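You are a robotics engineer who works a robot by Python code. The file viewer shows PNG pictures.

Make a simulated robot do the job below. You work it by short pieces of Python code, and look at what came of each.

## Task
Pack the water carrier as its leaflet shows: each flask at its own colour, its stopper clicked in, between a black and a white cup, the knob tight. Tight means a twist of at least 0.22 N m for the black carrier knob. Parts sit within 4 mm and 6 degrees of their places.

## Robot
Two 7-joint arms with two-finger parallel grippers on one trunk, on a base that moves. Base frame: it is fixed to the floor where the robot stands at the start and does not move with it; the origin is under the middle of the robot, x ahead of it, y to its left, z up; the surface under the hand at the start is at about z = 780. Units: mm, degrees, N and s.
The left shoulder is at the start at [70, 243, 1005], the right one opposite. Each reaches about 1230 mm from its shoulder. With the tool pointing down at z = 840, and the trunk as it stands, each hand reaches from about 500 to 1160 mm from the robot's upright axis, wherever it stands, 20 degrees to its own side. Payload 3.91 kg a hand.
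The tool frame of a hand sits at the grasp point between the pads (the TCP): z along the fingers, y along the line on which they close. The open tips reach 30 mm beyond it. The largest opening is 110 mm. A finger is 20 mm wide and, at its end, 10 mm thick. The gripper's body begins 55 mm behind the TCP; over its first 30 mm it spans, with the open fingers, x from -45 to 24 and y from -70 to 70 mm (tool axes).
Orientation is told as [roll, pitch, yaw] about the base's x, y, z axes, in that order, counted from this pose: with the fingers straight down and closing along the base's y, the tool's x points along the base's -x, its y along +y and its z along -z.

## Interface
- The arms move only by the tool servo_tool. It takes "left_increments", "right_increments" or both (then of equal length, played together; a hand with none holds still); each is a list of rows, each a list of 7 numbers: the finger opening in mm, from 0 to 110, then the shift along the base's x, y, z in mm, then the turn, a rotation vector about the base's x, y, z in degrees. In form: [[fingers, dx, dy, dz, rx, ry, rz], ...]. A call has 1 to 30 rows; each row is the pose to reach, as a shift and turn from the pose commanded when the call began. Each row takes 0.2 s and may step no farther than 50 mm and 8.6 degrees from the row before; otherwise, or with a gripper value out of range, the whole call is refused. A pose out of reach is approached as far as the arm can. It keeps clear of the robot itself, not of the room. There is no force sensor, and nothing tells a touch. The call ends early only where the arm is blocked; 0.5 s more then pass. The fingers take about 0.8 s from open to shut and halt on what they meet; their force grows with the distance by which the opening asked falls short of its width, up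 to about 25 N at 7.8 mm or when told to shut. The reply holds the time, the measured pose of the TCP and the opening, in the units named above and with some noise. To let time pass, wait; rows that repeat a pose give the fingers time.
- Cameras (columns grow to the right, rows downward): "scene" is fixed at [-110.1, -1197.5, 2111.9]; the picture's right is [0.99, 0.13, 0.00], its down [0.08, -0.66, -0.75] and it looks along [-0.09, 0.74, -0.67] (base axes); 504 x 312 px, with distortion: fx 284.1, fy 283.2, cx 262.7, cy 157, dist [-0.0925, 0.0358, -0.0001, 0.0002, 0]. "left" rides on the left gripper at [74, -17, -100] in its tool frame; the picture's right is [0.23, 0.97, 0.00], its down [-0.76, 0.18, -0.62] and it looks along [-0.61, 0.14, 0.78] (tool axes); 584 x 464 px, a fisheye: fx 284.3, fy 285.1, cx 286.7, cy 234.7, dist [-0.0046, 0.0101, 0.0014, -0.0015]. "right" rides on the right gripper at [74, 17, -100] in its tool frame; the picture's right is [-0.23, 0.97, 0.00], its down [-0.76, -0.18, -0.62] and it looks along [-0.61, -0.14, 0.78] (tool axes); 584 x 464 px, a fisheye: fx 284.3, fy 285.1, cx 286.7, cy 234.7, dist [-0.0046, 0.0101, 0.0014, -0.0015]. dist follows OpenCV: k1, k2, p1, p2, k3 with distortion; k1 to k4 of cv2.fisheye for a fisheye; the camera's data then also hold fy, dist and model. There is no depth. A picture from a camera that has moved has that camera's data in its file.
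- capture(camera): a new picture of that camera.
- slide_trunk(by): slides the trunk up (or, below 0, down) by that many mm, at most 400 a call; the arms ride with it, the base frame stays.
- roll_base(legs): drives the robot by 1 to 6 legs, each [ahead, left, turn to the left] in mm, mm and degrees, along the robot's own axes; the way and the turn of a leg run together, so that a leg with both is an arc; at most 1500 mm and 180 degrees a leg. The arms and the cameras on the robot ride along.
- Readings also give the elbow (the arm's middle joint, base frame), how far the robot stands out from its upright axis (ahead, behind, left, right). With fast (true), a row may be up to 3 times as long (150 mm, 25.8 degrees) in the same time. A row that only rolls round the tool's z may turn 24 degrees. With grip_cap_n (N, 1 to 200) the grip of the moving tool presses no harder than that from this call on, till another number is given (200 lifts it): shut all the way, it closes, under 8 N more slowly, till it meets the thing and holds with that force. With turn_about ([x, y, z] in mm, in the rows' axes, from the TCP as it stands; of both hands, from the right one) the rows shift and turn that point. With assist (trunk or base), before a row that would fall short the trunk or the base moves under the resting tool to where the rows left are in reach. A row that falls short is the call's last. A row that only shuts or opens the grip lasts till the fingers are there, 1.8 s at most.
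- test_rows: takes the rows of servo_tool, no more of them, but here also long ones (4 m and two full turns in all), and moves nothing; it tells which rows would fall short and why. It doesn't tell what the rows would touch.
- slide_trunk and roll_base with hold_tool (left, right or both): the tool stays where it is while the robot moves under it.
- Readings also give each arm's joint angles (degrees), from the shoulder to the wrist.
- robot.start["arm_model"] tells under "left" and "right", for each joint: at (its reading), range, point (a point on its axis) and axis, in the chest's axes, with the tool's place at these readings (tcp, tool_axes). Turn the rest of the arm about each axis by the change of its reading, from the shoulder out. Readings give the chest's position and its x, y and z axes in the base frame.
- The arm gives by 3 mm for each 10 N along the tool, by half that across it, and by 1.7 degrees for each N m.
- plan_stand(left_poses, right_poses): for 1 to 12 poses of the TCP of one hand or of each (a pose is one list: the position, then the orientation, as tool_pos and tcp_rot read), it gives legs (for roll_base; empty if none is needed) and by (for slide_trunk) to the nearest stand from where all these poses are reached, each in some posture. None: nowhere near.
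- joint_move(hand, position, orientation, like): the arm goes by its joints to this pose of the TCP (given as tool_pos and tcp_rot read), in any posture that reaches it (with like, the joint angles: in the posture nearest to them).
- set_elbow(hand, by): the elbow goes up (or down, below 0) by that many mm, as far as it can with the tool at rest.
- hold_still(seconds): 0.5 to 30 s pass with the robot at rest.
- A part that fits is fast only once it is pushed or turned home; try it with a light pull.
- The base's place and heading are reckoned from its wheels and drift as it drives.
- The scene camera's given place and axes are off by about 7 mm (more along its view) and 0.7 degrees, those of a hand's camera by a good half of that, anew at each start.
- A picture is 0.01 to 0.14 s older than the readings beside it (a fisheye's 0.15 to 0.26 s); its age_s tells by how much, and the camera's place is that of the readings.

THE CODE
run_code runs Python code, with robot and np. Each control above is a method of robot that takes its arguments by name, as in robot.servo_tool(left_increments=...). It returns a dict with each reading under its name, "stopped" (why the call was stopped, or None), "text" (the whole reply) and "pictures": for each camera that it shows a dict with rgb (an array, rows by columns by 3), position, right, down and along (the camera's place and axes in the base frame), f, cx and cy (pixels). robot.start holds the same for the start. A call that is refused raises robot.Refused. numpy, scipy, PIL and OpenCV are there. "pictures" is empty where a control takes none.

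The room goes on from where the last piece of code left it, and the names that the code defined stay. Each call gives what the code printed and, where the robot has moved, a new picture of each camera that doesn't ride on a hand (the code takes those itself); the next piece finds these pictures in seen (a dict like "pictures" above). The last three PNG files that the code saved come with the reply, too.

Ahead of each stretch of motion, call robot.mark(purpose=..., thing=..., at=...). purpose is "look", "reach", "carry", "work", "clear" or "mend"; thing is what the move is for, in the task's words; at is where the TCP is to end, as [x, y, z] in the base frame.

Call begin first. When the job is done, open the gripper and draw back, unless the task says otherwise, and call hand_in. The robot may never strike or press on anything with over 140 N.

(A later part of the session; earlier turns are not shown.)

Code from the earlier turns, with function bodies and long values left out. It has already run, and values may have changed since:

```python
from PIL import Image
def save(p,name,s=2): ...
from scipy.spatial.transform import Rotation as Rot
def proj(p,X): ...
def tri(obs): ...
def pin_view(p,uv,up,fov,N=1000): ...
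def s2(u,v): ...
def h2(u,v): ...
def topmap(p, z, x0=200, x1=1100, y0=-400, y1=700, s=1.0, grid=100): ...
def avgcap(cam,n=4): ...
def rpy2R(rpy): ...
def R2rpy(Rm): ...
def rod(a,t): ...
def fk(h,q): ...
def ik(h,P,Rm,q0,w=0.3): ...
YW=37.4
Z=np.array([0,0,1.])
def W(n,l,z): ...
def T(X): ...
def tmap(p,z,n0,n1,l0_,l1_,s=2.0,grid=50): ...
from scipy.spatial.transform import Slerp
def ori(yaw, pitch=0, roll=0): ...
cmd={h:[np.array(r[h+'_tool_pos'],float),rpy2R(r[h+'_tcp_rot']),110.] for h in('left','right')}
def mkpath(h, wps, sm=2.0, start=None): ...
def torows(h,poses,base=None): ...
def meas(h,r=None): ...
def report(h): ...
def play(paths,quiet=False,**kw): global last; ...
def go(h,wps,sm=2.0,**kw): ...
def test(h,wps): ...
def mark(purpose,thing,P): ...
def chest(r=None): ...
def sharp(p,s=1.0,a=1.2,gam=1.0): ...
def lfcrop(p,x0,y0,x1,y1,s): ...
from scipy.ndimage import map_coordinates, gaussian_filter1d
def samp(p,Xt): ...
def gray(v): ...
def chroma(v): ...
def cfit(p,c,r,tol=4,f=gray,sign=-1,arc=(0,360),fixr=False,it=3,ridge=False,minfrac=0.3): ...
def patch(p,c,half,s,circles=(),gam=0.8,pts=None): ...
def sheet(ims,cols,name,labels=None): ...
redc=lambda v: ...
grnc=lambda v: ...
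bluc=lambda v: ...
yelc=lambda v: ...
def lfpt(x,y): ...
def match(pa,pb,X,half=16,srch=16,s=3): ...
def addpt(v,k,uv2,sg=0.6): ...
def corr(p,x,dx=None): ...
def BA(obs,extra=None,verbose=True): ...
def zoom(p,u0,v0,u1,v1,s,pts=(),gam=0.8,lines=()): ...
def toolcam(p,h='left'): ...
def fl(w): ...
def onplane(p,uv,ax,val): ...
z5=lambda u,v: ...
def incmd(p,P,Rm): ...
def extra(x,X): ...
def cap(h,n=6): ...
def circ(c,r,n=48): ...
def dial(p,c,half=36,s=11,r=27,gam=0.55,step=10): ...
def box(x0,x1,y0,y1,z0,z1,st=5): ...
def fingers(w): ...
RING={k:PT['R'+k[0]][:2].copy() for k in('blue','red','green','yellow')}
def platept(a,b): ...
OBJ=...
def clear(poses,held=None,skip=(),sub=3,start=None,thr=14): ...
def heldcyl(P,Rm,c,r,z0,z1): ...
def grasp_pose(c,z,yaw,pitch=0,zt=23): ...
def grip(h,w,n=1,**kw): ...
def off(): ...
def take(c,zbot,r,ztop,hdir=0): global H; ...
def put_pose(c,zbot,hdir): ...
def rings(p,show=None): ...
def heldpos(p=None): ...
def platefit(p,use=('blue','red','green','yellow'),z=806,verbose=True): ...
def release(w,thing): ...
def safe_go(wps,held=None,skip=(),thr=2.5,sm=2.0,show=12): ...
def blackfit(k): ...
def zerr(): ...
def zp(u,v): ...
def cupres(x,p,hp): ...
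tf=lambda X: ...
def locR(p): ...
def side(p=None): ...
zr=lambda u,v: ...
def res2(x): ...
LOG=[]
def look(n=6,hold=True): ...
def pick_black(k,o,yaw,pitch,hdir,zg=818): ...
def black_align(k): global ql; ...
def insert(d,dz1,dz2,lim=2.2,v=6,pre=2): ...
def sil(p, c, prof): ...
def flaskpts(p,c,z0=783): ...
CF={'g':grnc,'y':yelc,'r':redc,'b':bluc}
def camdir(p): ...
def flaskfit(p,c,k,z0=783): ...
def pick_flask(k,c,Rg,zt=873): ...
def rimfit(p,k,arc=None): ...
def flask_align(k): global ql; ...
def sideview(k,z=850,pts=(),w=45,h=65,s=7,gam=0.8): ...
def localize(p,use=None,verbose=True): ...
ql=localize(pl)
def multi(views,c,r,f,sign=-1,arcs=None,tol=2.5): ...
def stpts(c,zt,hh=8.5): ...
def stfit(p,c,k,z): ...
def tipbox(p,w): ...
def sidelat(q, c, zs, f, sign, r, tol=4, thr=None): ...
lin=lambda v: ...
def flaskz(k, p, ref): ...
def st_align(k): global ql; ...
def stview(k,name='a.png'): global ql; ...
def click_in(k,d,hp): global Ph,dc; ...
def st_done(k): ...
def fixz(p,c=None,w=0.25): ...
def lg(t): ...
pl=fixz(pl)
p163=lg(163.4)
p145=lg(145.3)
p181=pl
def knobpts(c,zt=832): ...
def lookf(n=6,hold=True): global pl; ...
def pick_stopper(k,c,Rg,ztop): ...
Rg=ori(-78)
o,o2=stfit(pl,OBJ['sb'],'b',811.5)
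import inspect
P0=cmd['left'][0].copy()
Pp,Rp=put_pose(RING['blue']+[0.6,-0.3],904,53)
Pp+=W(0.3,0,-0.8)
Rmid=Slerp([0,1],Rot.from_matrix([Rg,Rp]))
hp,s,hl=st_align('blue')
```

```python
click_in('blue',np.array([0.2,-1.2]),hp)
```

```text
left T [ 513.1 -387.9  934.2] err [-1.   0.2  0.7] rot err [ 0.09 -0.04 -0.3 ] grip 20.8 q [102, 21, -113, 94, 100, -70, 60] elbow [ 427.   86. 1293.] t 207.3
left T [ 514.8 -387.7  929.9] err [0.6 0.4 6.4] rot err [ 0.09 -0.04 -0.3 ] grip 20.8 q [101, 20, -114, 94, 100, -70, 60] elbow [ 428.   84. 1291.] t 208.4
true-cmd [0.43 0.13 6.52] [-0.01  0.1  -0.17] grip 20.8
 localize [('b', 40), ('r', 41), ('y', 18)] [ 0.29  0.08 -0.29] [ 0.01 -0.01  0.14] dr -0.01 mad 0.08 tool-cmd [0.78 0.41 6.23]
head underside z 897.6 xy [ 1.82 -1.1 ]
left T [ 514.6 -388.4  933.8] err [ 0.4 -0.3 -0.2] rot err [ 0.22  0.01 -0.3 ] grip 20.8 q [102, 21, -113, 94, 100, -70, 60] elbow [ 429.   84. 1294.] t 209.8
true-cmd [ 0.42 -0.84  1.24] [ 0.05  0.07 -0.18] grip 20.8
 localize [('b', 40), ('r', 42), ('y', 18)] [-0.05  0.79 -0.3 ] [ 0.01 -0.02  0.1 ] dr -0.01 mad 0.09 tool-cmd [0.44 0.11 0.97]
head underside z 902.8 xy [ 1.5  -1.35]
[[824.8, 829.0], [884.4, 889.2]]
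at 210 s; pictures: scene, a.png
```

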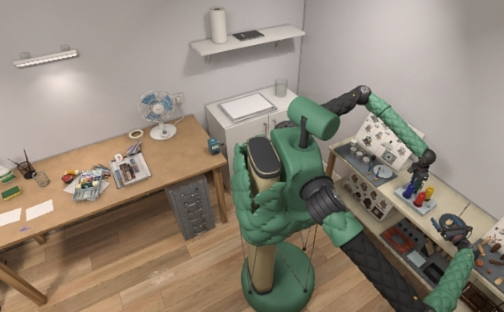

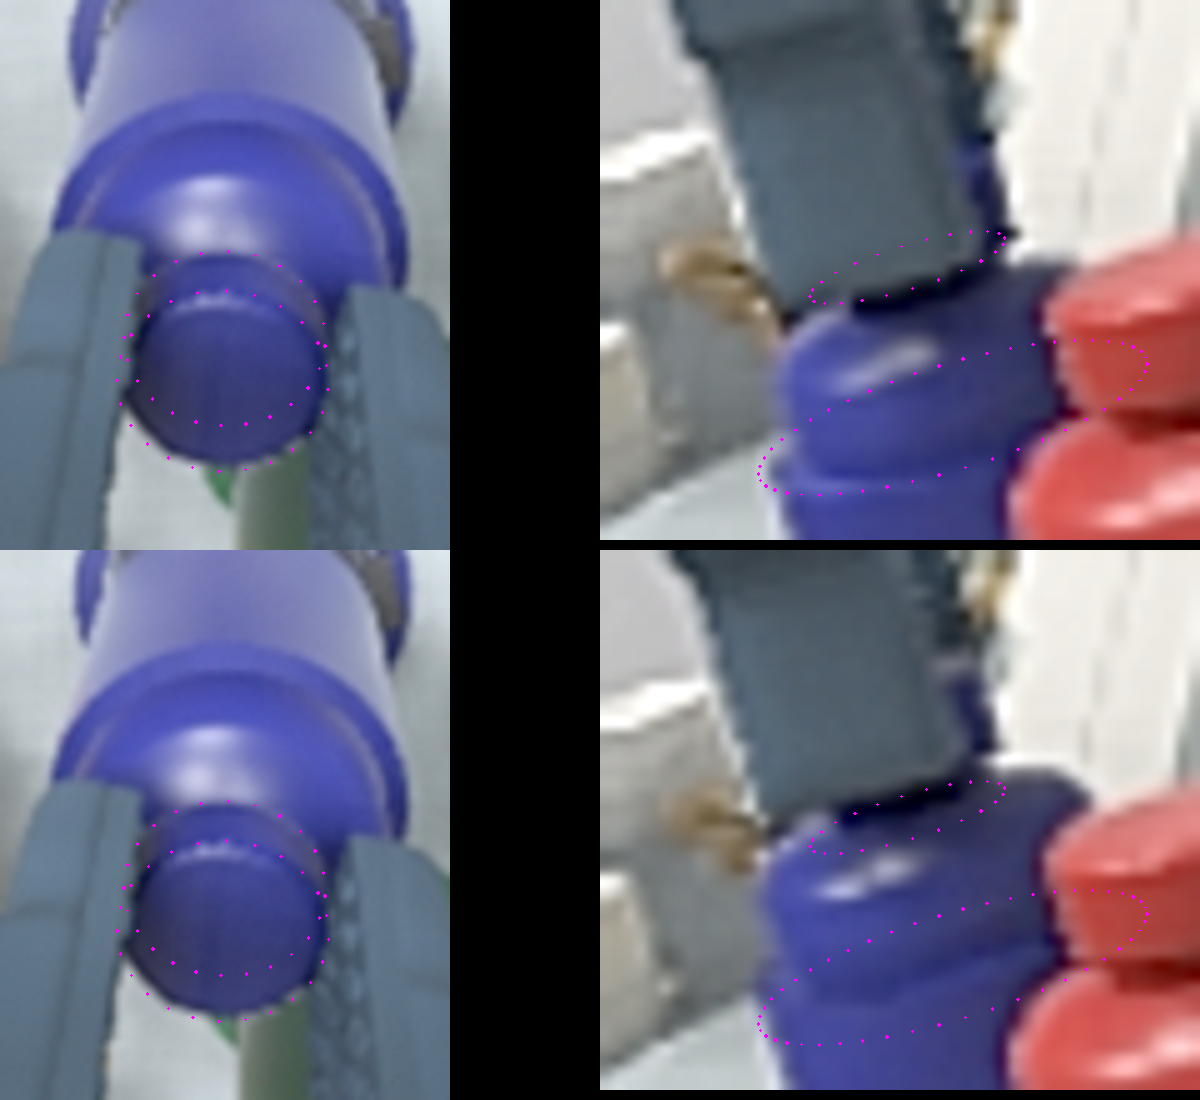

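```python
st_done('blue')
OBJ['sb'][3]=802.5
print([(i,round(e['t'],0),T(e['cmd'][0]).round(0).tolist()) for i,e in enumerate(LOG)])
WC={'w1':(525.4,-27),'w2':(528.2,39.6),'w3':(528,97.9),'w4':(597,164.5)}
ims=[]
for p in (p145,p163,p181):
    print(T(p['position']).round())
    for k,c in WC.items():
        ims.append(dial(p,(*c,792),half=40,s=6,r=29))
sheet(ims,4,'a.png')
```

```text
left T [ 513.4 -388.3  929.9] err [-0.7 -0.2  0.7] rot err [ 0.18 -0.08 -0.3 ] grip 20.8 q [101, 21, -113, 94, 99, -70, 60] elbow [ 428.   86. 1288.] t 211.0
grip 31.5
[(0, 53.0, [592.0, -385.0, 847.0]), (1, 58.0, [474.0, 100.0, 867.0]), (2, 59.0, [474.0, 102.0, 838.0]), (3, 61.0, [474.0, 102.0, 838.0]), (4, 67.0, [518.0, -475.0, 862.0]), (5, 70.0, [518.0, -475.0, 840.0]), (6, 76.0, [475.0, 162.0, 868.0]), (7, 77.0, [475.0, 162.0, 838.0]), (8, 79.0, [475.0, 162.0, 838.0]), (9, 85.0, [515.0, -378.0, 863.0]), (10, 87.0, [516.0, -378.0, 841.0]), (11, 92.0, [709.0, -338.0, 923.0]), (12, 93.0, [709.0, -339.0, 873.0]), (13, 95.0, [709.0, -339.0, 873.0]), (14, 98.0, [593.0, -384.0, 922.0]), (15, 101.0, [593.0, -385.0, 887.0]), (16, 104.0, [716.0, -415.0, 923.0]), (17, 105.0, [715.0, -416.0, 873.0]), (18, 107.0, [715.0, -416.0, 873.0]), (19, 109.0, [595.0, -462.0, 922.0]), (20, 112.0, [596.0, -462.0, 887.0]), (21, 117.0, [722.0, -273.0, 923.0]), (22, 118.0, [723.0, -276.0, 873.0]), (23, 120.0, [723.0, -276.0, 873.0]), (24, 124.0, [516.0, -465.0, 922.0]), (25, 127.0, [517.0, -465.0, 887.0]), (26, 131.0, [593.0, -280.0, 923.0]), (27, 132.0, [592.0, -281.0, 873.0]), (28, 134.0, [592.0, -281.0, 873.0]), (29, 137.0, [515.0, -387.0, 922.0]), (30, 139.0, [515.0, -387.0, 886.0]), (31, 145.0, [595.0, 73.0, 858.0]), (32, 146.0, [595.0, 75.0, 833.0]), (33, 148.0, [595.0, 75.0, 833.0]), (34, 149.0, [595.0,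 75.0, 863.0]), (35, 153.0, [591.0, -384.0, 947.0]), (36, 155.0, [591.0, -384.0, 925.0]), (37, 156.0, [591.0, -384.0, 922.0]), (38, 158.0, [591.0, -384.0, 933.0]), (39, 163.0, [552.0, -74.0, 854.0]), (40, 164.0, [554.0, -72.0, 829.0]), (41, 166.0, [554.0, -72.0, 829.0]), (42, 171.0, [597.0, -462.0, 942.0]), (43, 173.0, [597.0, -463.0, 921.0]), (44, 175.0, [597.0, -463.0, 932.0]), (45, 181.0, [595.0, 27.0, 857.0]), (46, 182.0, [595.0, 28.0, 834.0]), (47, 183.0, [595.0, 28.0, 834.0]), (48, 188.0, [518.0, -464.0, 943.0]), (49, 190.0, [517.0, -464.0, 923.0]), (50, 192.0, [517.0, -464.0, 933.0]), (51, 198.0, [597.0, 119.0, 858.0]), (52, 200.0, [598.0, 121.0, 834.0]), (53, 201.0, [598.0, 121.0, 834.0]), (54, 206.0, [514.0, -387.0, 943.0]), (55, 209.0, [514.0, -388.0, 923.0]), (56, 210.0, [514.0, -388.0, 934.0])]
[521.  92. 961.]
[521.  -3. 958.]
[522.  47. 961.]
at 212 s; pictures: scene, a.png
```

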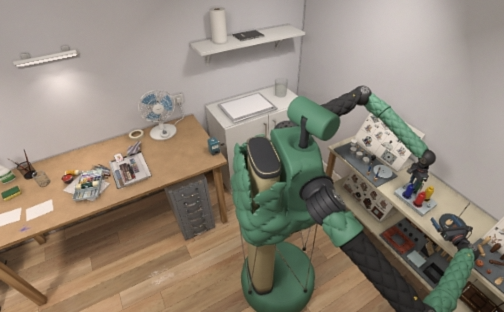

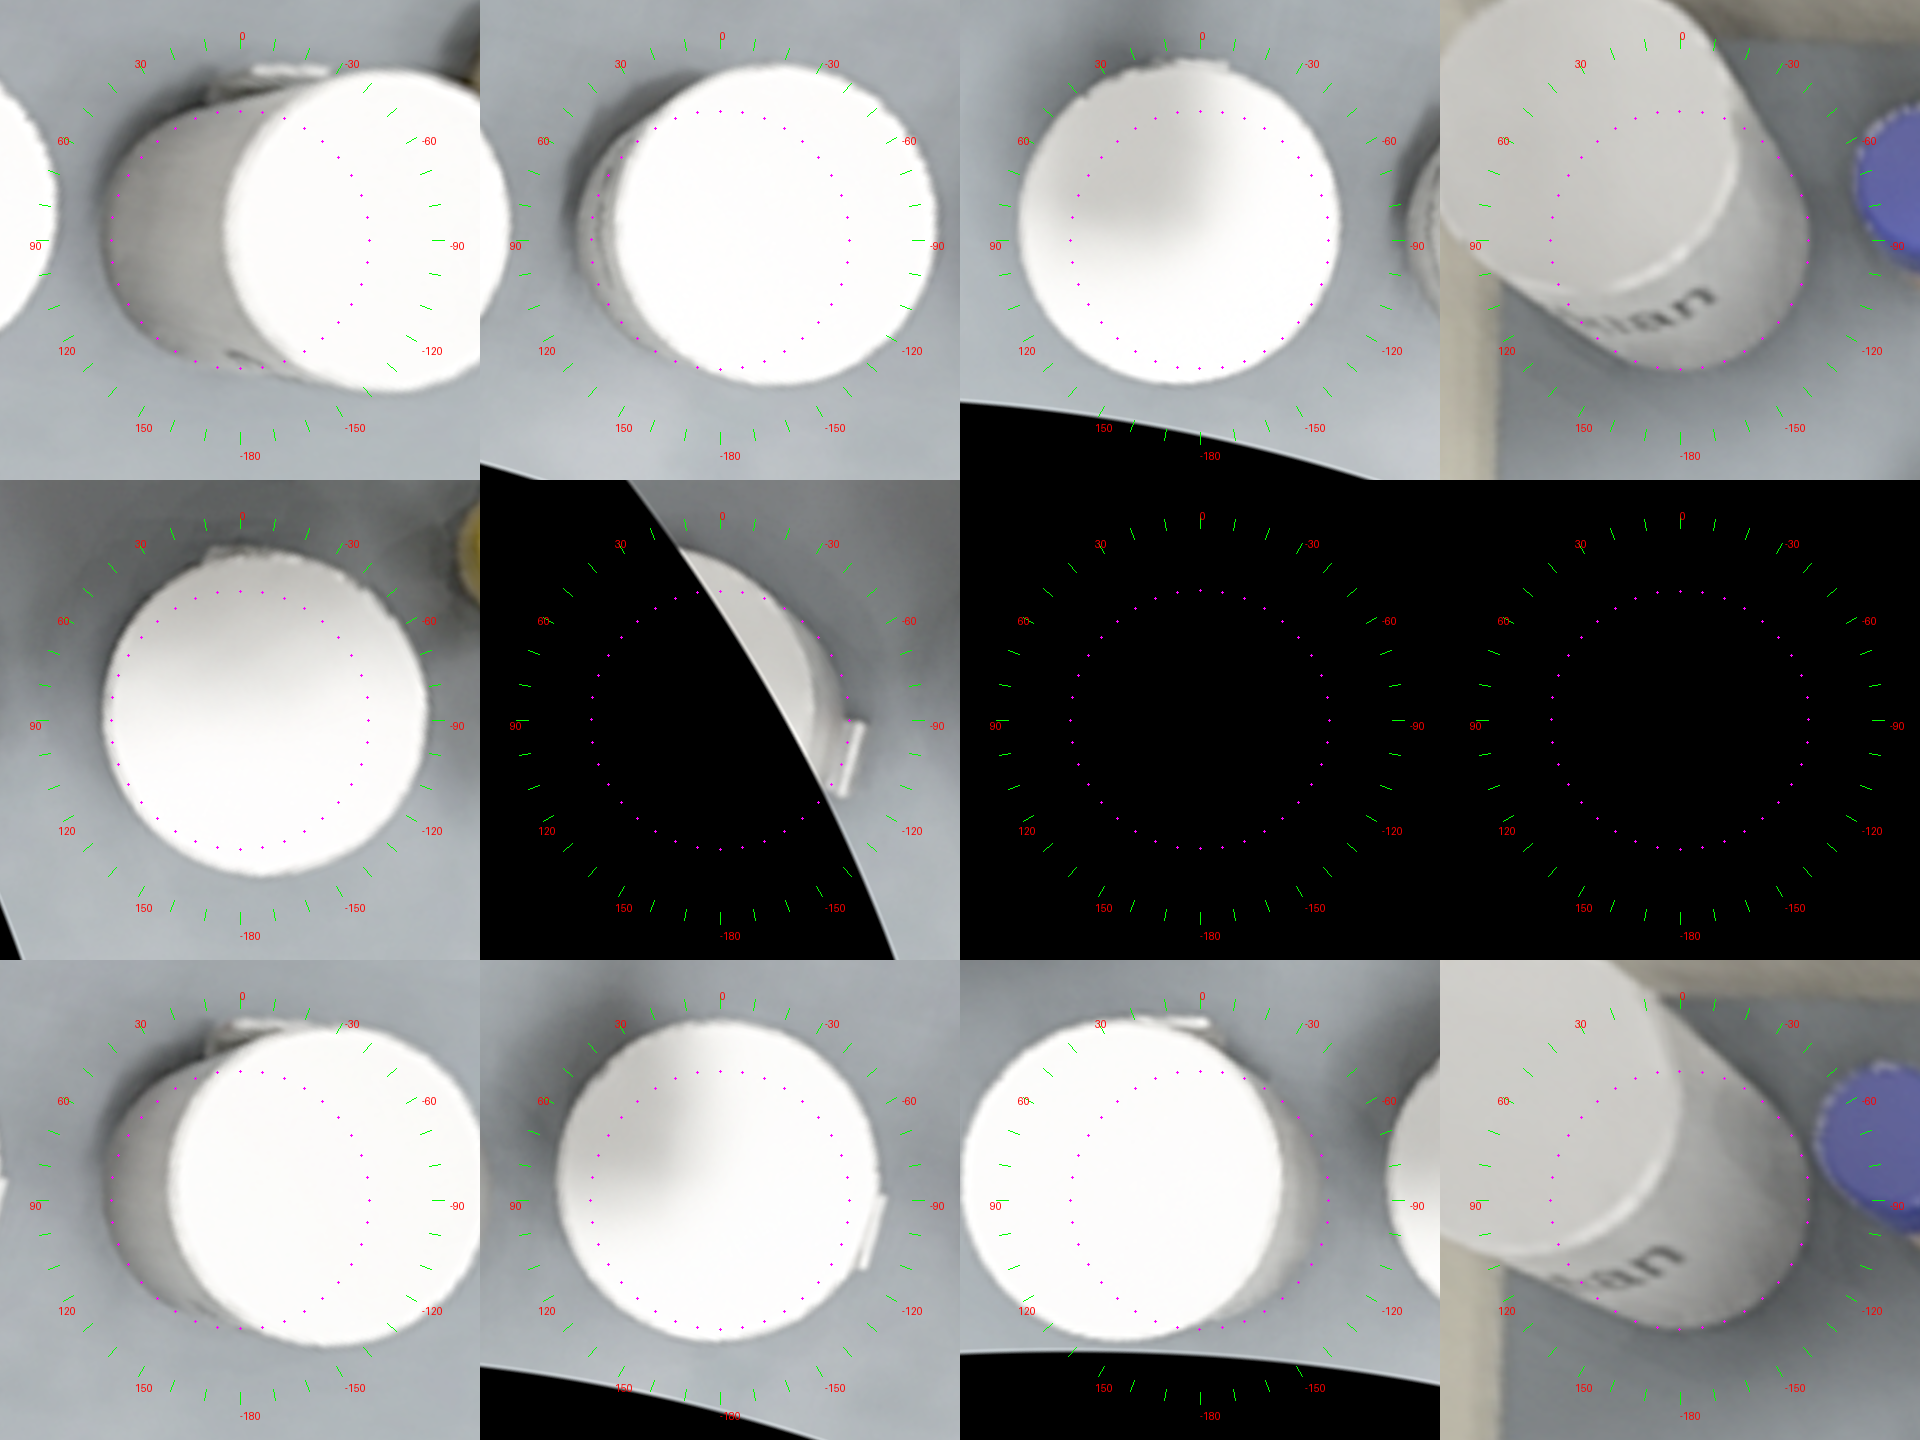

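```python
def dpx(p,c,xy,half=40,s=6):
    return proj(p,W(c[0]+half-xy[1]/s,c[1]+half-xy[0]/s,c[2]))
c=(*WC['w2'],792)
for a,b in [((863-480,722-480),(884-480,1195-960)),((843-480,797-480),(864-480,1270-960))]:
    X,e=tri([(p163,dpx(p163,c,a)),(p181,dpx(p181,c,b))]); print(T(X).round(1),e)
c=(*WC['w1'],792)
X,e=tri([(p145,dpx(p145,c,(253,71))),(p181,dpx(p181,c,(233,1023-960))),(p163,dpx(p163,c,(208,550-480)))]); print(T(X).round(1),e)
p198=LOG[51]['l']
for k,c in WC.items():
    for nm,p in (('145',p145),('163',p163),('181',p181),('198',p198)):
        try:
            o=cfit(p,(*c,823.5),21.5,tol=2.5,sign=-1)
            print(k,nm,o['c'].round(1),o['r'].round(2),o['mad'].round(2),round(o['n'],2))
        except Exception as ex: pass
print(T(p198['position']))
sheet([dial(p198,(*c,799),half=40,s=6,r=29) for c in WC.values()]+[dial(LOG[53]['l'],(*c,799),half=40,s=6,r=29) for c in WC.values()],4,'a.png')
```

```text
[528.   14.5 802.9] [array([1. , 0.5]), array([-0.3, -1. ])]
[516.3  17.6 802.9] [array([1. , 0.4]), array([-0.3, -0.9])]
[551.6 -20.3 804.5] [array([0.2, 0.7]), array([-0.3, -1.3]), array([0.5, 0.3])]
w1 145 [525.9 -24.6 823.5] 21.78 0.08 1.0
w1 163 [525.5 -25.8 823.5] 21.7 0.1 1.0
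w1 181 [526.8 -25.2 823.5] 21.76 0.09 1.0
w1 198 [526.7 -25.8 823.5] 21.16 0.48 0.61
w2 145 [529.   42.  823.5] 21.7 0.09 1.0
w2 163 [529.   40.  823.5] 21.07 0.12 0.47
w2 181 [529.7  41.4 823.5] 21.69 0.09 0.99
w2 198 [528.4  41.9 823.5] 21.83 0.1 0.97
w3 145 [529.   99.8 823.5] 21.68 0.05 1.0
w3 163 [528.4  99.3 823.5] 21.89 0.47 0.64
w3 181 [529.6  99.2 823.5] 21.7 0.01 1.0
w3 198 [528.4  99.7 823.5] 21.75 0.09 1.0
w4 145 [596.9 164.6 823.5] 21.75 0.1 0.93
w4 163 [596.4 164.3 823.5] 23.92 0.49 0.46
w4 181 [597.2 164.3 823.5] 21.74 0.1 0.76
w4 198 [596.3 165.1 823.5] 21.79 0.1 0.97
[566.17212787 188.38953585 960.78317417]
at 212 s; pictures: a.png
```

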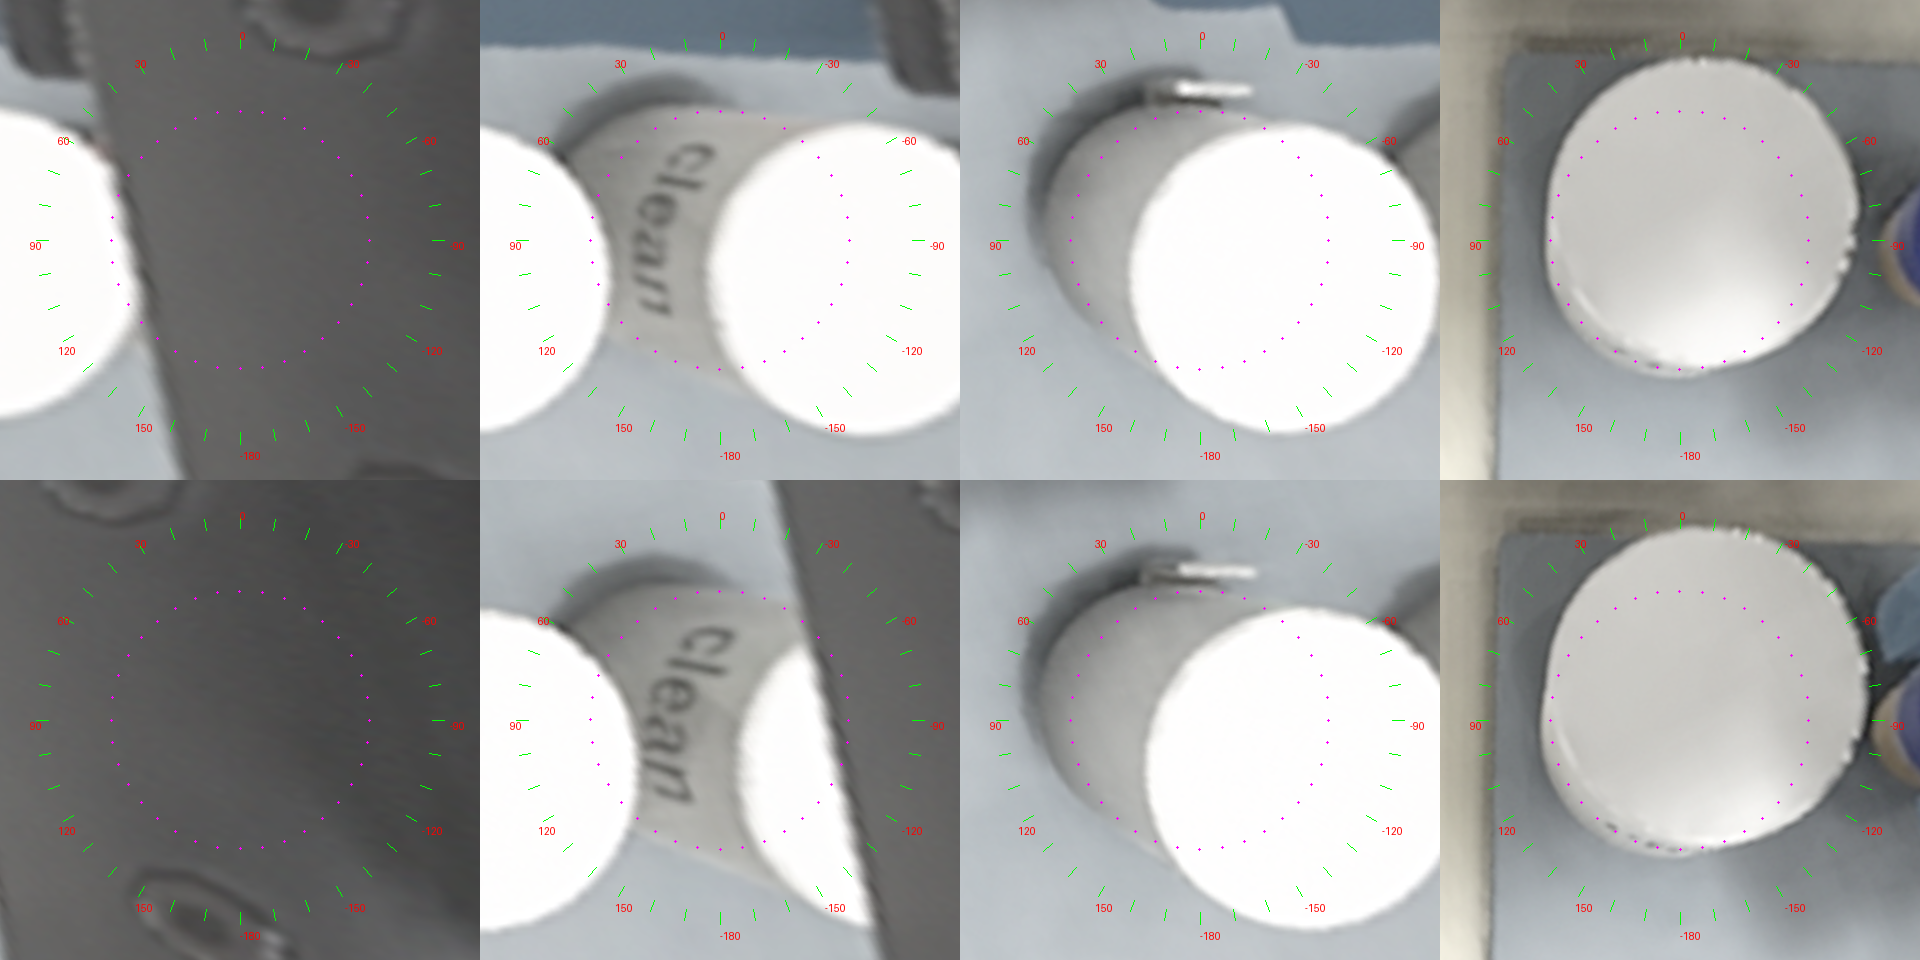

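```python
WC={'w1':np.array([526.0,-25.4]),'w2':np.array([529.0,41.6]),'w3':np.array([529.0,99.6]),'w4':np.array([596.7,164.7])}
for k in WC: OBJ[k]=[*WC[k],21.8,823.5]
OBJ['w2h']=[523,18.5,6,803.5]
def to_white(k,psi,via,op=54,z=862):
    global Rg
    P0=cmd['left'][0].copy(); Rg=ori(psi); Ph=W(*WC[k],z); sl=Slerp([0,1],Rot.from_matrix([cmd['left'][1],Rg]))
    mark('reach','white cup',W(*WC[k],833))
    wps=[(P0+W(0,0,via[0]),None,None,30)]+[(W(*v[:3]),sl(v[3]).as_matrix(),op) for v in via[1:]]+[(Ph+W(0,-6,28),Rg,op,40),(Ph,Rg,op,20)]
    safe_go(wps,sm=1.6)
    lookf(); o=cfit(pl,(*WC[k],823.5),21.7,tol=2.5,sign=-1,fixr=True); print(o['c'].round(2),o['mad'].round(2),o['n'])
    sheet([Image.fromarray(pl['rgb']).resize((876,696)),dial(pl,(*o['c'][:2],803.5),half=36,s=10)],2,'a.png')
    return o
o=to_white('w1',-45,[42,(522,-335,985,0.2),(528,-130,950,0.8)])
```

```text
13 rows {('fing', 'Fb'): (6.9, 0), ('fing', 'Sb'): (4.8, 0), ('fing', 'w1'): (10.0, 12)}
left T [525.9 -25.4 861.9] err [-0.1 -0.  -0.1] rot err [-0.07 -0.07  0.  ] grip 53.6 q [103, 56, -122, 112, 88, -67, 25] elbow [ 322.  397. 1252.] t 215.3
true-cmd [-0.31 -3.    0.85] [-0.21 -0.18  0.05] grip 53.6
[524.49 -27.72 823.5 ] 0.1 0.9722222222222222
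at 216 s; pictures: scene, a.png
```

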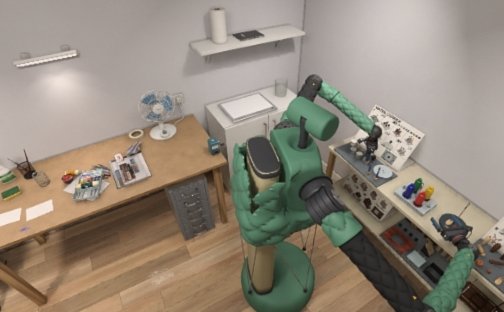

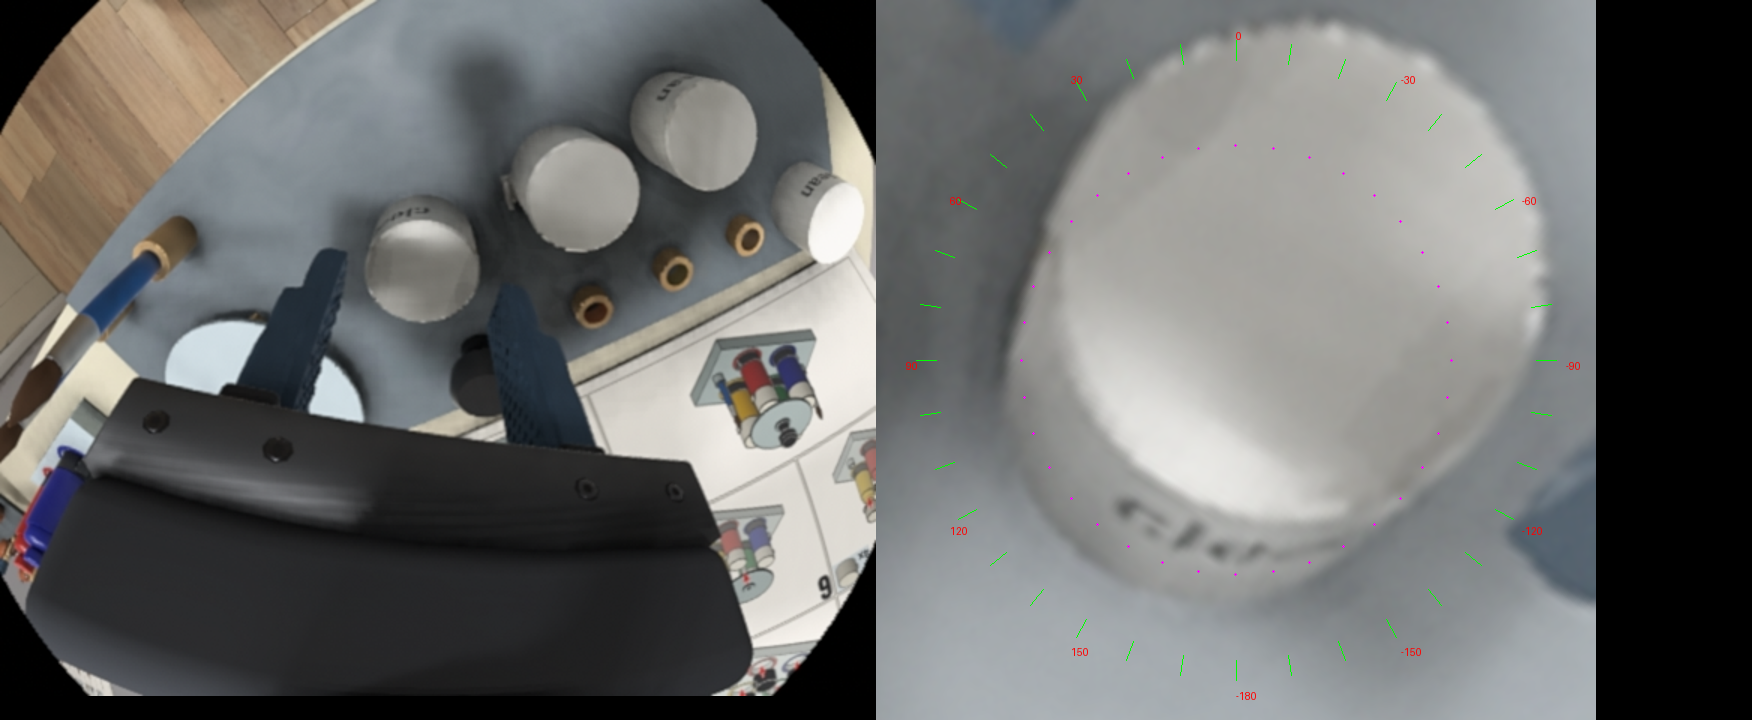

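```python
def pick_white(k,o,hdir):
    c=o['c'][:2]; d=off(); d[2]=0
    go('left',[(W(*c,832.5)-d+0.5*Rg[:,1],Rg,None,14)],1.0)
    if zerr()>2.5: raise RuntimeError('blocked')
    lookf(4,False); t=T(pl['tP'])[:2]
    o1=cfit(pl,(*t,823.5),21.7,tol=2.5,sign=-1,fixr=True); print('before closing',(o1['c'][:2]-t).round(2),o1['mad'].round(2),o1['n'])
    if o1['mad']>0.5 or np.linalg.norm(o1['c'][:2]-t)>3.5: save(pl,'l.png'); raise RuntimeError('moved')
    grip('left',0); lookf(); t=T(pl['tP'])[:2]; a=camdir(pl)
    o2=cfit(pl,(*t,823.5),21.7,tol=2.5,sign=-1,fixr=True,arc=(a+125,a+235))
    o3=cfit(pl,(*t,788.3),21.7,tol=2.5,sign=-1,fixr=True,arc=(a-60,a+60))
    print('top',(o2['c'][:2]-t).round(2),o2['mad'].round(2),'foot',(o3['c'][:2]-t).round(2),o3['mad'].round(2))
    take(o2['c'][:2],788,21.7,823.5,hdir); H['R']=cmd['left'][1].T@Rot.from_euler('z',YW+hdir,degrees=True).as_matrix()
    cc=o2['c'][:2]
    zoom(pl,200,100,370,280,6,circ([*cc,823.5],21.7)+circ([*cc,788.3],21.7),gam=0.9).save('a.png')
    return cc
cc=pick_white('w1',o,-1.5)
```

```text
left T [525.8 -25.5 832.6] err [ 0.7 -1.1  0.1] rot err [-0.07 -0.07  0.  ] grip 53.6 q [100, 55, -122, 111, 86, -65, 25] elbow [ 329.  391. 1240.] t 216.7
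true-cmd [-1.67 -2.06 -0.16] [-0.12 -0.13  0.02] grip 53.6
before closing [-1.92  3.09] 0.56 0.6388888888888888
Traceback (most recent call last):
  File "code91", line 16, in <module>
    cc=pick_white('w1',o,-1.5)
  File "code91", line 7, in pick_white
    if o1['mad']>0.5 or np.linalg.norm(o1['c'][:2]-t)>3.5: save(pl,'l.png'); raise RuntimeError('moved')
                                                                             ^^^^^^^^^^^^^^^^^^^^^^^^^^^
RuntimeError: moved
at 217 s; pictures: scene, l.png
```

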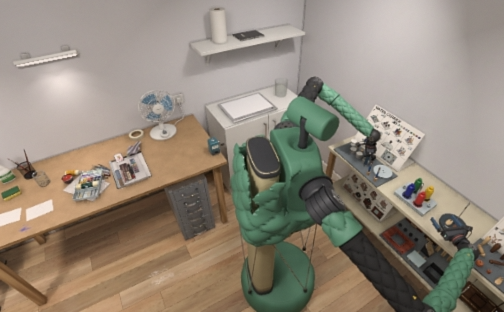

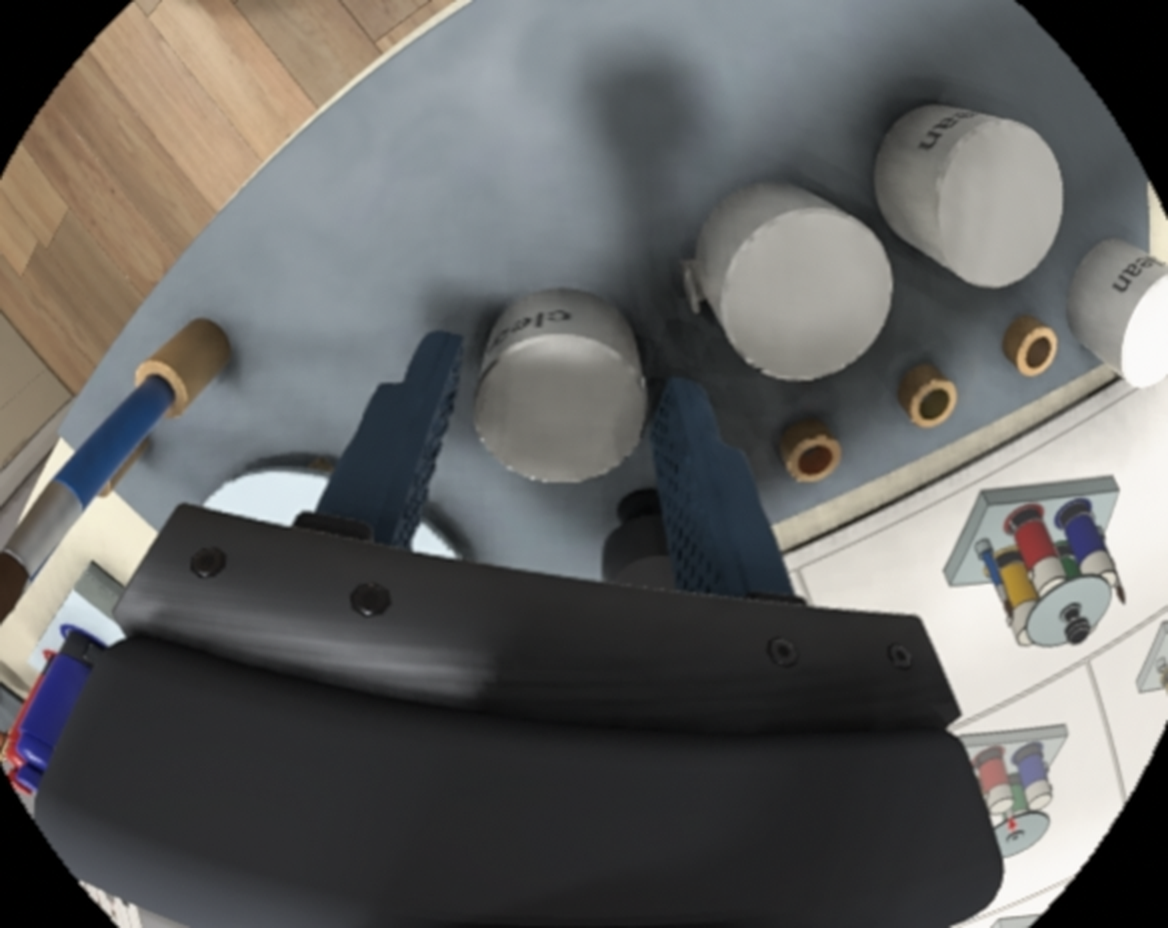

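```python
def grip_white(hdir):
    grip('left',0); lookf(); t=T(pl['tP'])[:2]; a=camdir(pl)
    o2=cfit(pl,(*t,823.5),21.7,tol=3.5,sign=-1,fixr=True,arc=(a+125,a+235))
    o3=cfit(pl,(*o2['c'][:2],788.3),21.7,tol=2.5,sign=-1,fixr=True,arc=(a-60,a+60))
    print('top',(o2['c'][:2]-t).round(2),o2['mad'].round(2),'foot',(o3['c'][:2]-t).round(2),o3['mad'].round(2))
    take(o2['c'][:2],788,21.7,823.5,hdir); H['R']=cmd['left'][1].T@Rot.from_euler('z',YW+hdir,degrees=True).as_matrix()
    cc=o2['c'][:2]
    zoom(pl,200,110,370,290,6,circ([*cc,823.5],21.7)+circ([*cc,788.3],21.7),gam=0.9).save('a.png')
    return cc
cc=grip_white(-1.5)
```

```text
grip 43.3
true-cmd [-0.35 -2.01  0.2 ] [-0.05 -0.06 -0.05] grip 43.3
top [-0.65 -0.69] 0.13 foot [ 2.97 -1.45] 0.27
in hand [ 0.   -0.95 45.22]
at 218 s; pictures: scene, a.png
```

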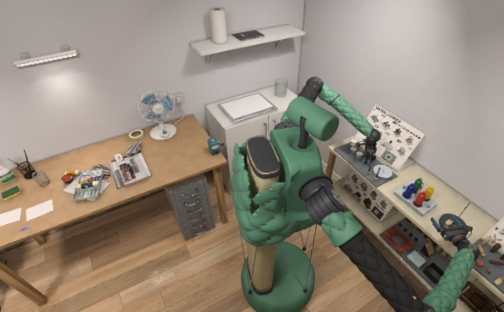

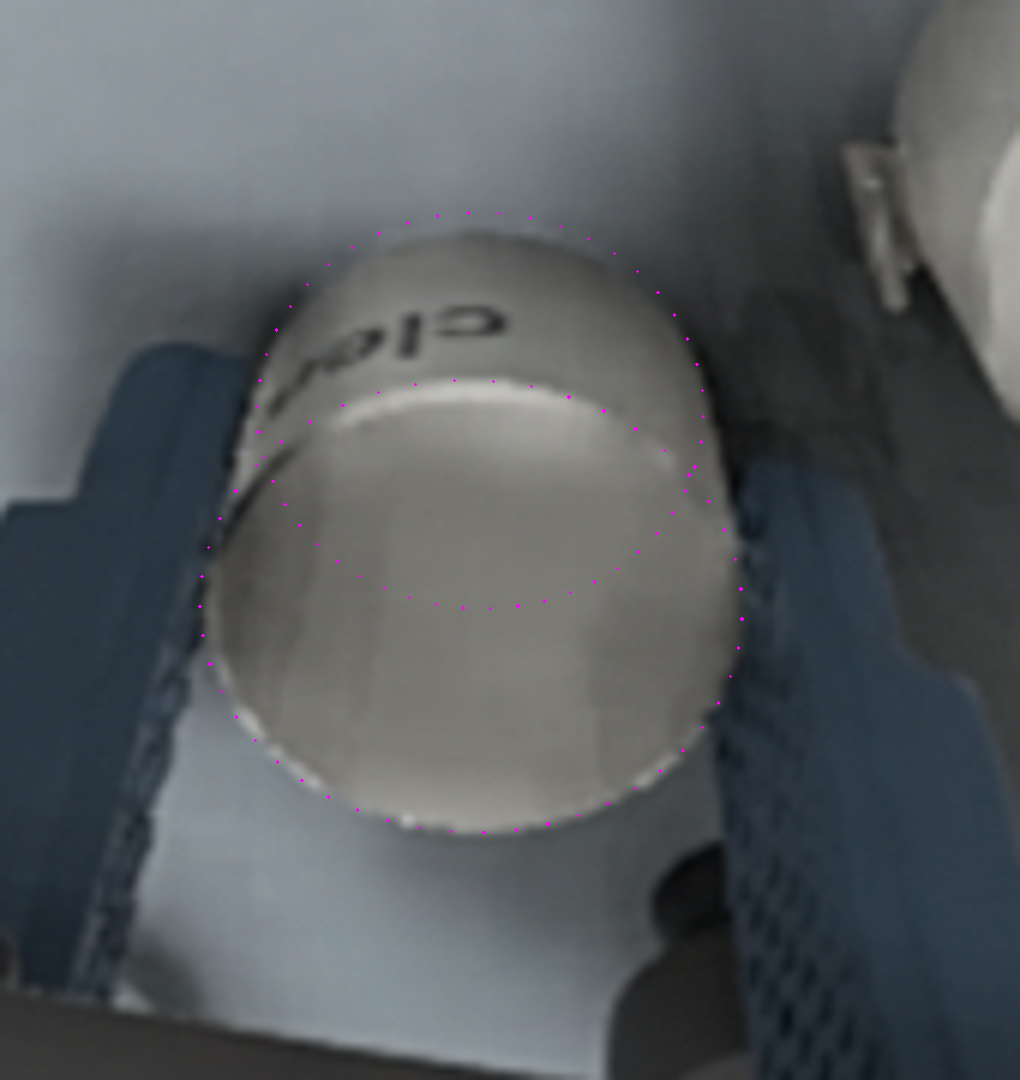

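```python
for nm,p,k in (('145',p145,'w1'),('181',p181,'w1'),('145',p145,'w4'),('181',p181,'w4'),('198',p198,'w3'),('198',p198,'w2'),('now',pl,'w2'),('now',pl,'w3'),('216',LOG[-3]['l'],'w3')):
    c=WC[k]+([-1,-2] if nm in('now','216') else 0)
    o=cfit(p,(*c,823.5),21.7,tol=2.5,sign=-1,fixr=True); cam=T(p['position']); v=cam[:2]-o['c'][:2]; a=np.degrees(np.arctan2(v[1],v[0])); D=np.linalg.norm(v); v/=D
    zs=np.arange(780,800,0.25); ang=np.radians(a+np.arange(-30,31,5))
    val=np.array([gray(samp(p,np.c_[o['c'][0]+21.7*np.cos(ang),o['c'][1]+21.7*np.sin(ang),np.full(len(ang),z)])).mean() for z in zs])
    g=gaussian_filter1d(val,3,order=1,mode='nearest'); print(nm,k,'D',D.round(),'z edge',zs[np.abs(g).argmax()],g[np.abs(g).argmax()].round(2),val[::8].round())
```

```text
145 w1 D 117.0 z edge 792.75 -1.53 [111. 106. 103.  98.  91.  84.  76.  64.  70.  80.]
181 w1 D 73.0 z edge 792.75 -0.91 [99. 95. 91. 88. 85. 82. 77. 69. 67. 71.]
145 w4 D 105.0 z edge 792.75 1.85 [82. 80. 77. 73. 69. 66. 72. 88. 95. 98.]
181 w4 D 139.0 z edge 792.75 2.12 [46. 44. 43. 42. 40. 37. 41. 59. 65. 68.]
198 w3 D 96.0 z edge 782.75 -1.78 [96. 83. 69. 57. 50. 45. 52. 66. 74. 79.]
198 w2 D 151.0 z edge 789.0 -1.19 [233. 231. 228. 222. 213. 203. 198. 195. 190. 184.]
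now w2 D 69.0 z edge 793.75 0.57 [84. 82. 79. 77. 74. 72. 73. 77. 81. 85.]
now w3 D 103.0 z edge 793.5 2.23 [59. 56. 53. 50. 47. 43. 40. 58. 67. 71.]
216 w3 D 104.0 z edge 793.0 1.88 [64. 62. 59. 57. 54. 50. 54. 70. 77. 80.]
at 218 s; pictures: none, as the robot has not moved
```

```python
ZM=792.8
take(cc,ZM,21.7,823.5,-1.5); H['R']=cmd['left'][1].T@Rot.from_euler('z',YW-1.5,degrees=True).as_matrix(); H['p'][1]=-0.6
FOFF={'green':np.array([0.8,-0.4]),'yellow':np.array([0.5,0.2]),'red':np.array([0.4,1.4]),'blue':np.array([0.5,-0.5])}
def carry_white(w,k,hdir,via):
    global Pp,Rp
    P0=cmd['left'][0].copy(); Pp,Rp=put_pose(RING[k]+FOFF[k],901,hdir); Pp-=0.8*Z
    sl=Slerp([0,1],Rot.from_matrix([cmd['left'][1],Rp])); del OBJ[w]
    OBJ['F'+k[0]][3]=893
    mark('carry','white cup',Pp-19.5*Z)
    wps=[(P0+W(0,0,42),None,None,24)]+[(W(*v[:3]),sl(v[3]).as_matrix(),None) for v in via]+[(Pp+W(0,4,38),Rp,None,38),(Pp+W(0,0,22),Rp,None,24),(Pp,Rp,None,12)]
    safe_go(wps,H['cyl'],sm=1.6,skip=('S'+k[0],))
def w_align(k):
    global ql
    lookf(); ql=localize(pl); hp=heldpos(ql); a=camdir(ql); c=RING[k]
    s=cfit(ql,(*c,881.3),21.7,tol=2.5,f=CF[k[0]],sign=-1,arc=(a-50,a+55),fixr=True)
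    t=cfit(ql,(*hp[:2],hp[2]+30.7),21.7,tol=2.5,sign=-1,fixr=True,arc=(a+125,a+235))
    b=cfit(ql,hp,21.7,tol=2.5,f=lambda v:-chroma(v),sign=-1,fixr=True,arc=(a-45,a+50))
    f=lambda o:None if o is None else ((o['c'][:2]-c).round(2),float(o['mad'].round(2)))
    print('held',(hp[:2]-c).round(2),'z',hp[2].round(1),'top',f(t),'rim',f(b),'shoulder',f(s))
    q=side(); u,v=proj(q,W(*c,900)).astype(int)
    pts=circ([*c,881.3],21.7)+circ(hp,21.7)+circ(hp+[0,0,30.7],21.7)
    sheet([zoom(ql,195,95,375,285,5,pts,gam=0.8),zoom(q,u-40,v-45,u+40,v+40,11,pts,gam=0.8)],2,'a.png')
    return hp,s,b
carry_white('w1','green',92,[(535,-70,935,0.15),(570,-240,985,0.65)])
hp,s,b=w_align('green')
```

```text
in hand [-0.   -0.95 40.42]
17 rows {('held', 'Fg'): (7.2, 16)}
left T [ 591.4 -385.4  939.9] err [-0.7 -0.7 -0.7] rot err [ 0.21  0.08 -0.2 ] grip 43.3 q [103, 19, -116, 84, 105, -70, 124] elbow [ 423.   67. 1300.] t 222.7
true-cmd [-1.22  0.08  1.45] [ 0.27  0.06 -0.12] grip 43.3
 localize [('b', 46), ('r', 35), ('g', 45), ('y', 42)] [-0.55  0.55  0.1 ] [ 0.02 -0.01 -0.03] dr 0.0 mad 0.09 tool-cmd [-1.71  0.65  1.17]
held [-0.93  0.37] z 901.4 top (array([-2.79, -1.84]), 0.24) rim (array([-0.6 , -0.73]), 0.2) shoulder (array([0.05, 1.28]), 0.1)
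at 223 s; pictures: scene, a.png
```

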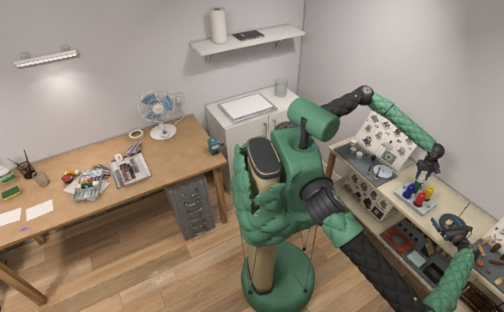

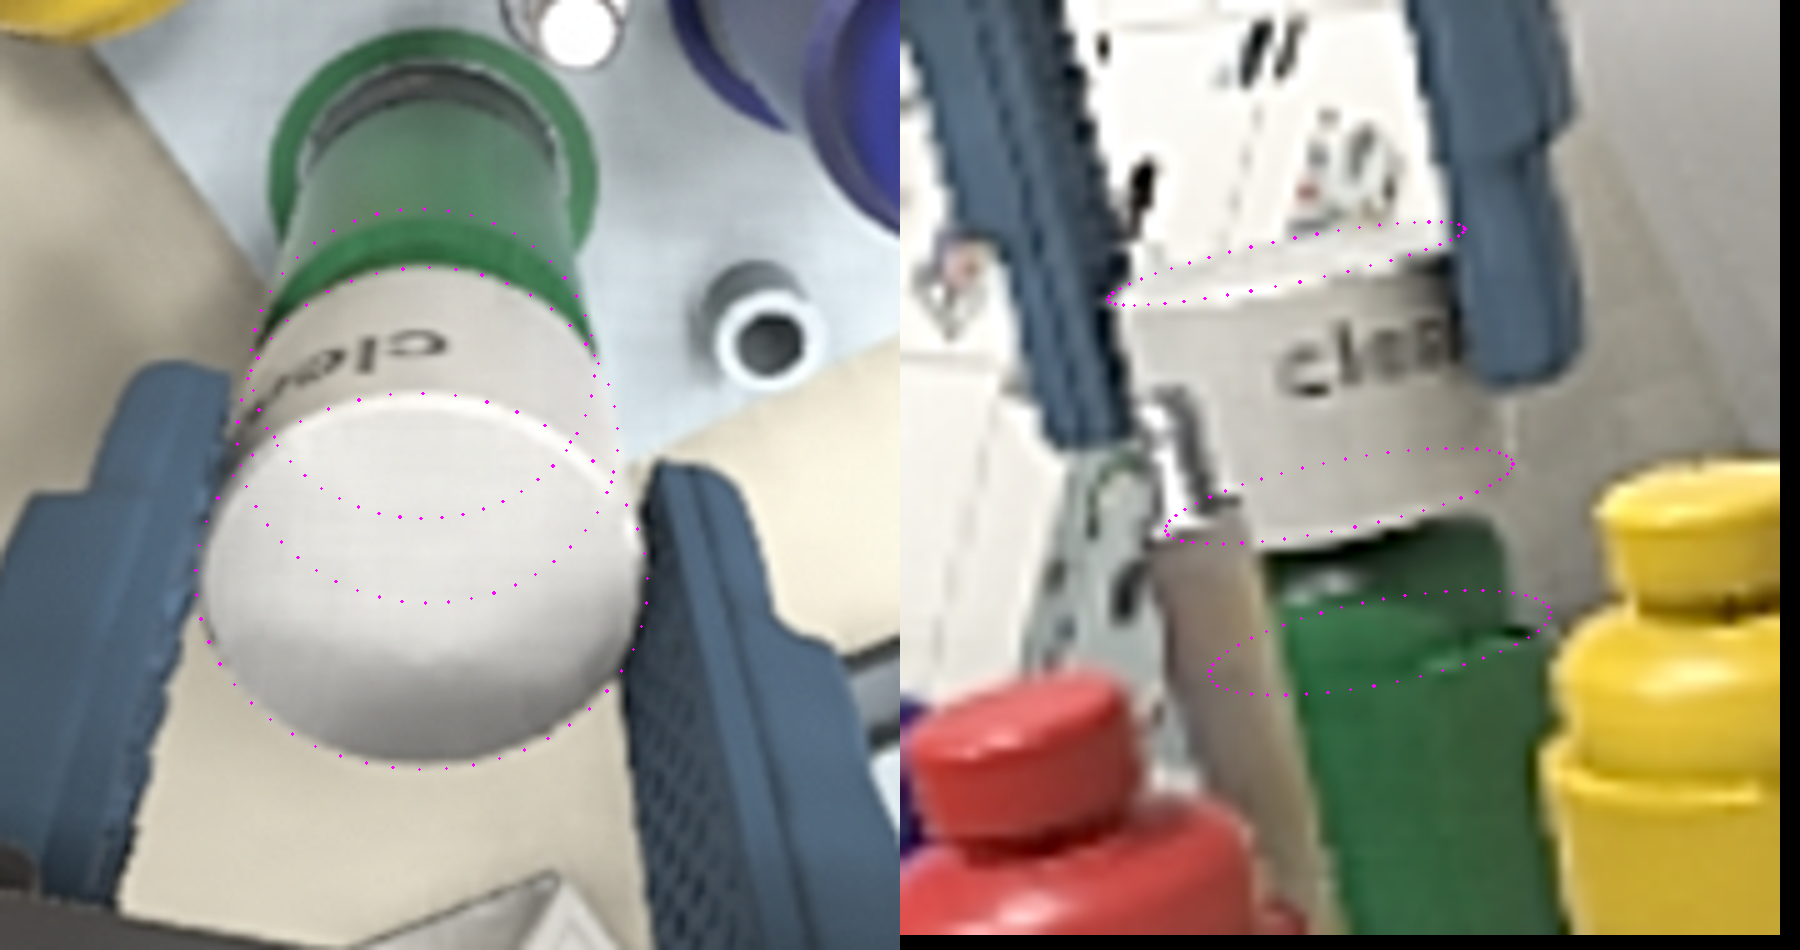

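```python
def w_seat(k):
    global ql
    look(); ql=localize(pl); hp=heldpos(ql); c=RING[k]; print('held',(hp[:2]-c).round(2),'z',hp[2].round(1))
    q=side(); u,v=proj(q,W(*c,890)).astype(int)
    pts=circ([*hp[:2],881.5],21.7)+circ([*hp[:2],912.2],21.7)
    sheet([zoom(ql,195,95,375,285,5,pts,gam=0.8),zoom(q,u-45,v-45,u+45,v+40,11,pts,gam=0.8)],2,'a.png')
insert([0.8,0.6],12,hp[2]-880.5,v=8)
w_seat('green')
```

```text
left T [ 592.8 -383.2  928.6] err [-0.1  0.9 -0. ] rot err [ 0.21  0.08 -0.2 ] grip 43.3 q [102, 19, -116, 84, 104, -70, 124] elbow [ 427.   69. 1293.] t 224.2
left T [ 592.4 -383.7  920.5] err [-0.4  0.5  0.7] rot err [ 0.07  0.07 -0.2 ] grip 43.3 q [102, 19, -116, 84, 104, -69, 124] elbow [ 428.   68. 1290.] t 225.0
true-cmd [ 0.7  -0.5   3.64] [ 0.13  0.09 -0.08] grip 43.3
 localize [('b', 45), ('r', 32), ('g', 43), ('y', 41)] [-1.75  1.11 -0.4 ] [ 0.02 -0.    0.  ] dr -0.03 mad 0.07 tool-cmd [-1.05  0.64  3.27]
held [0.48 0.95] z 882.6
at 226 s; pictures: scene, a.png
```

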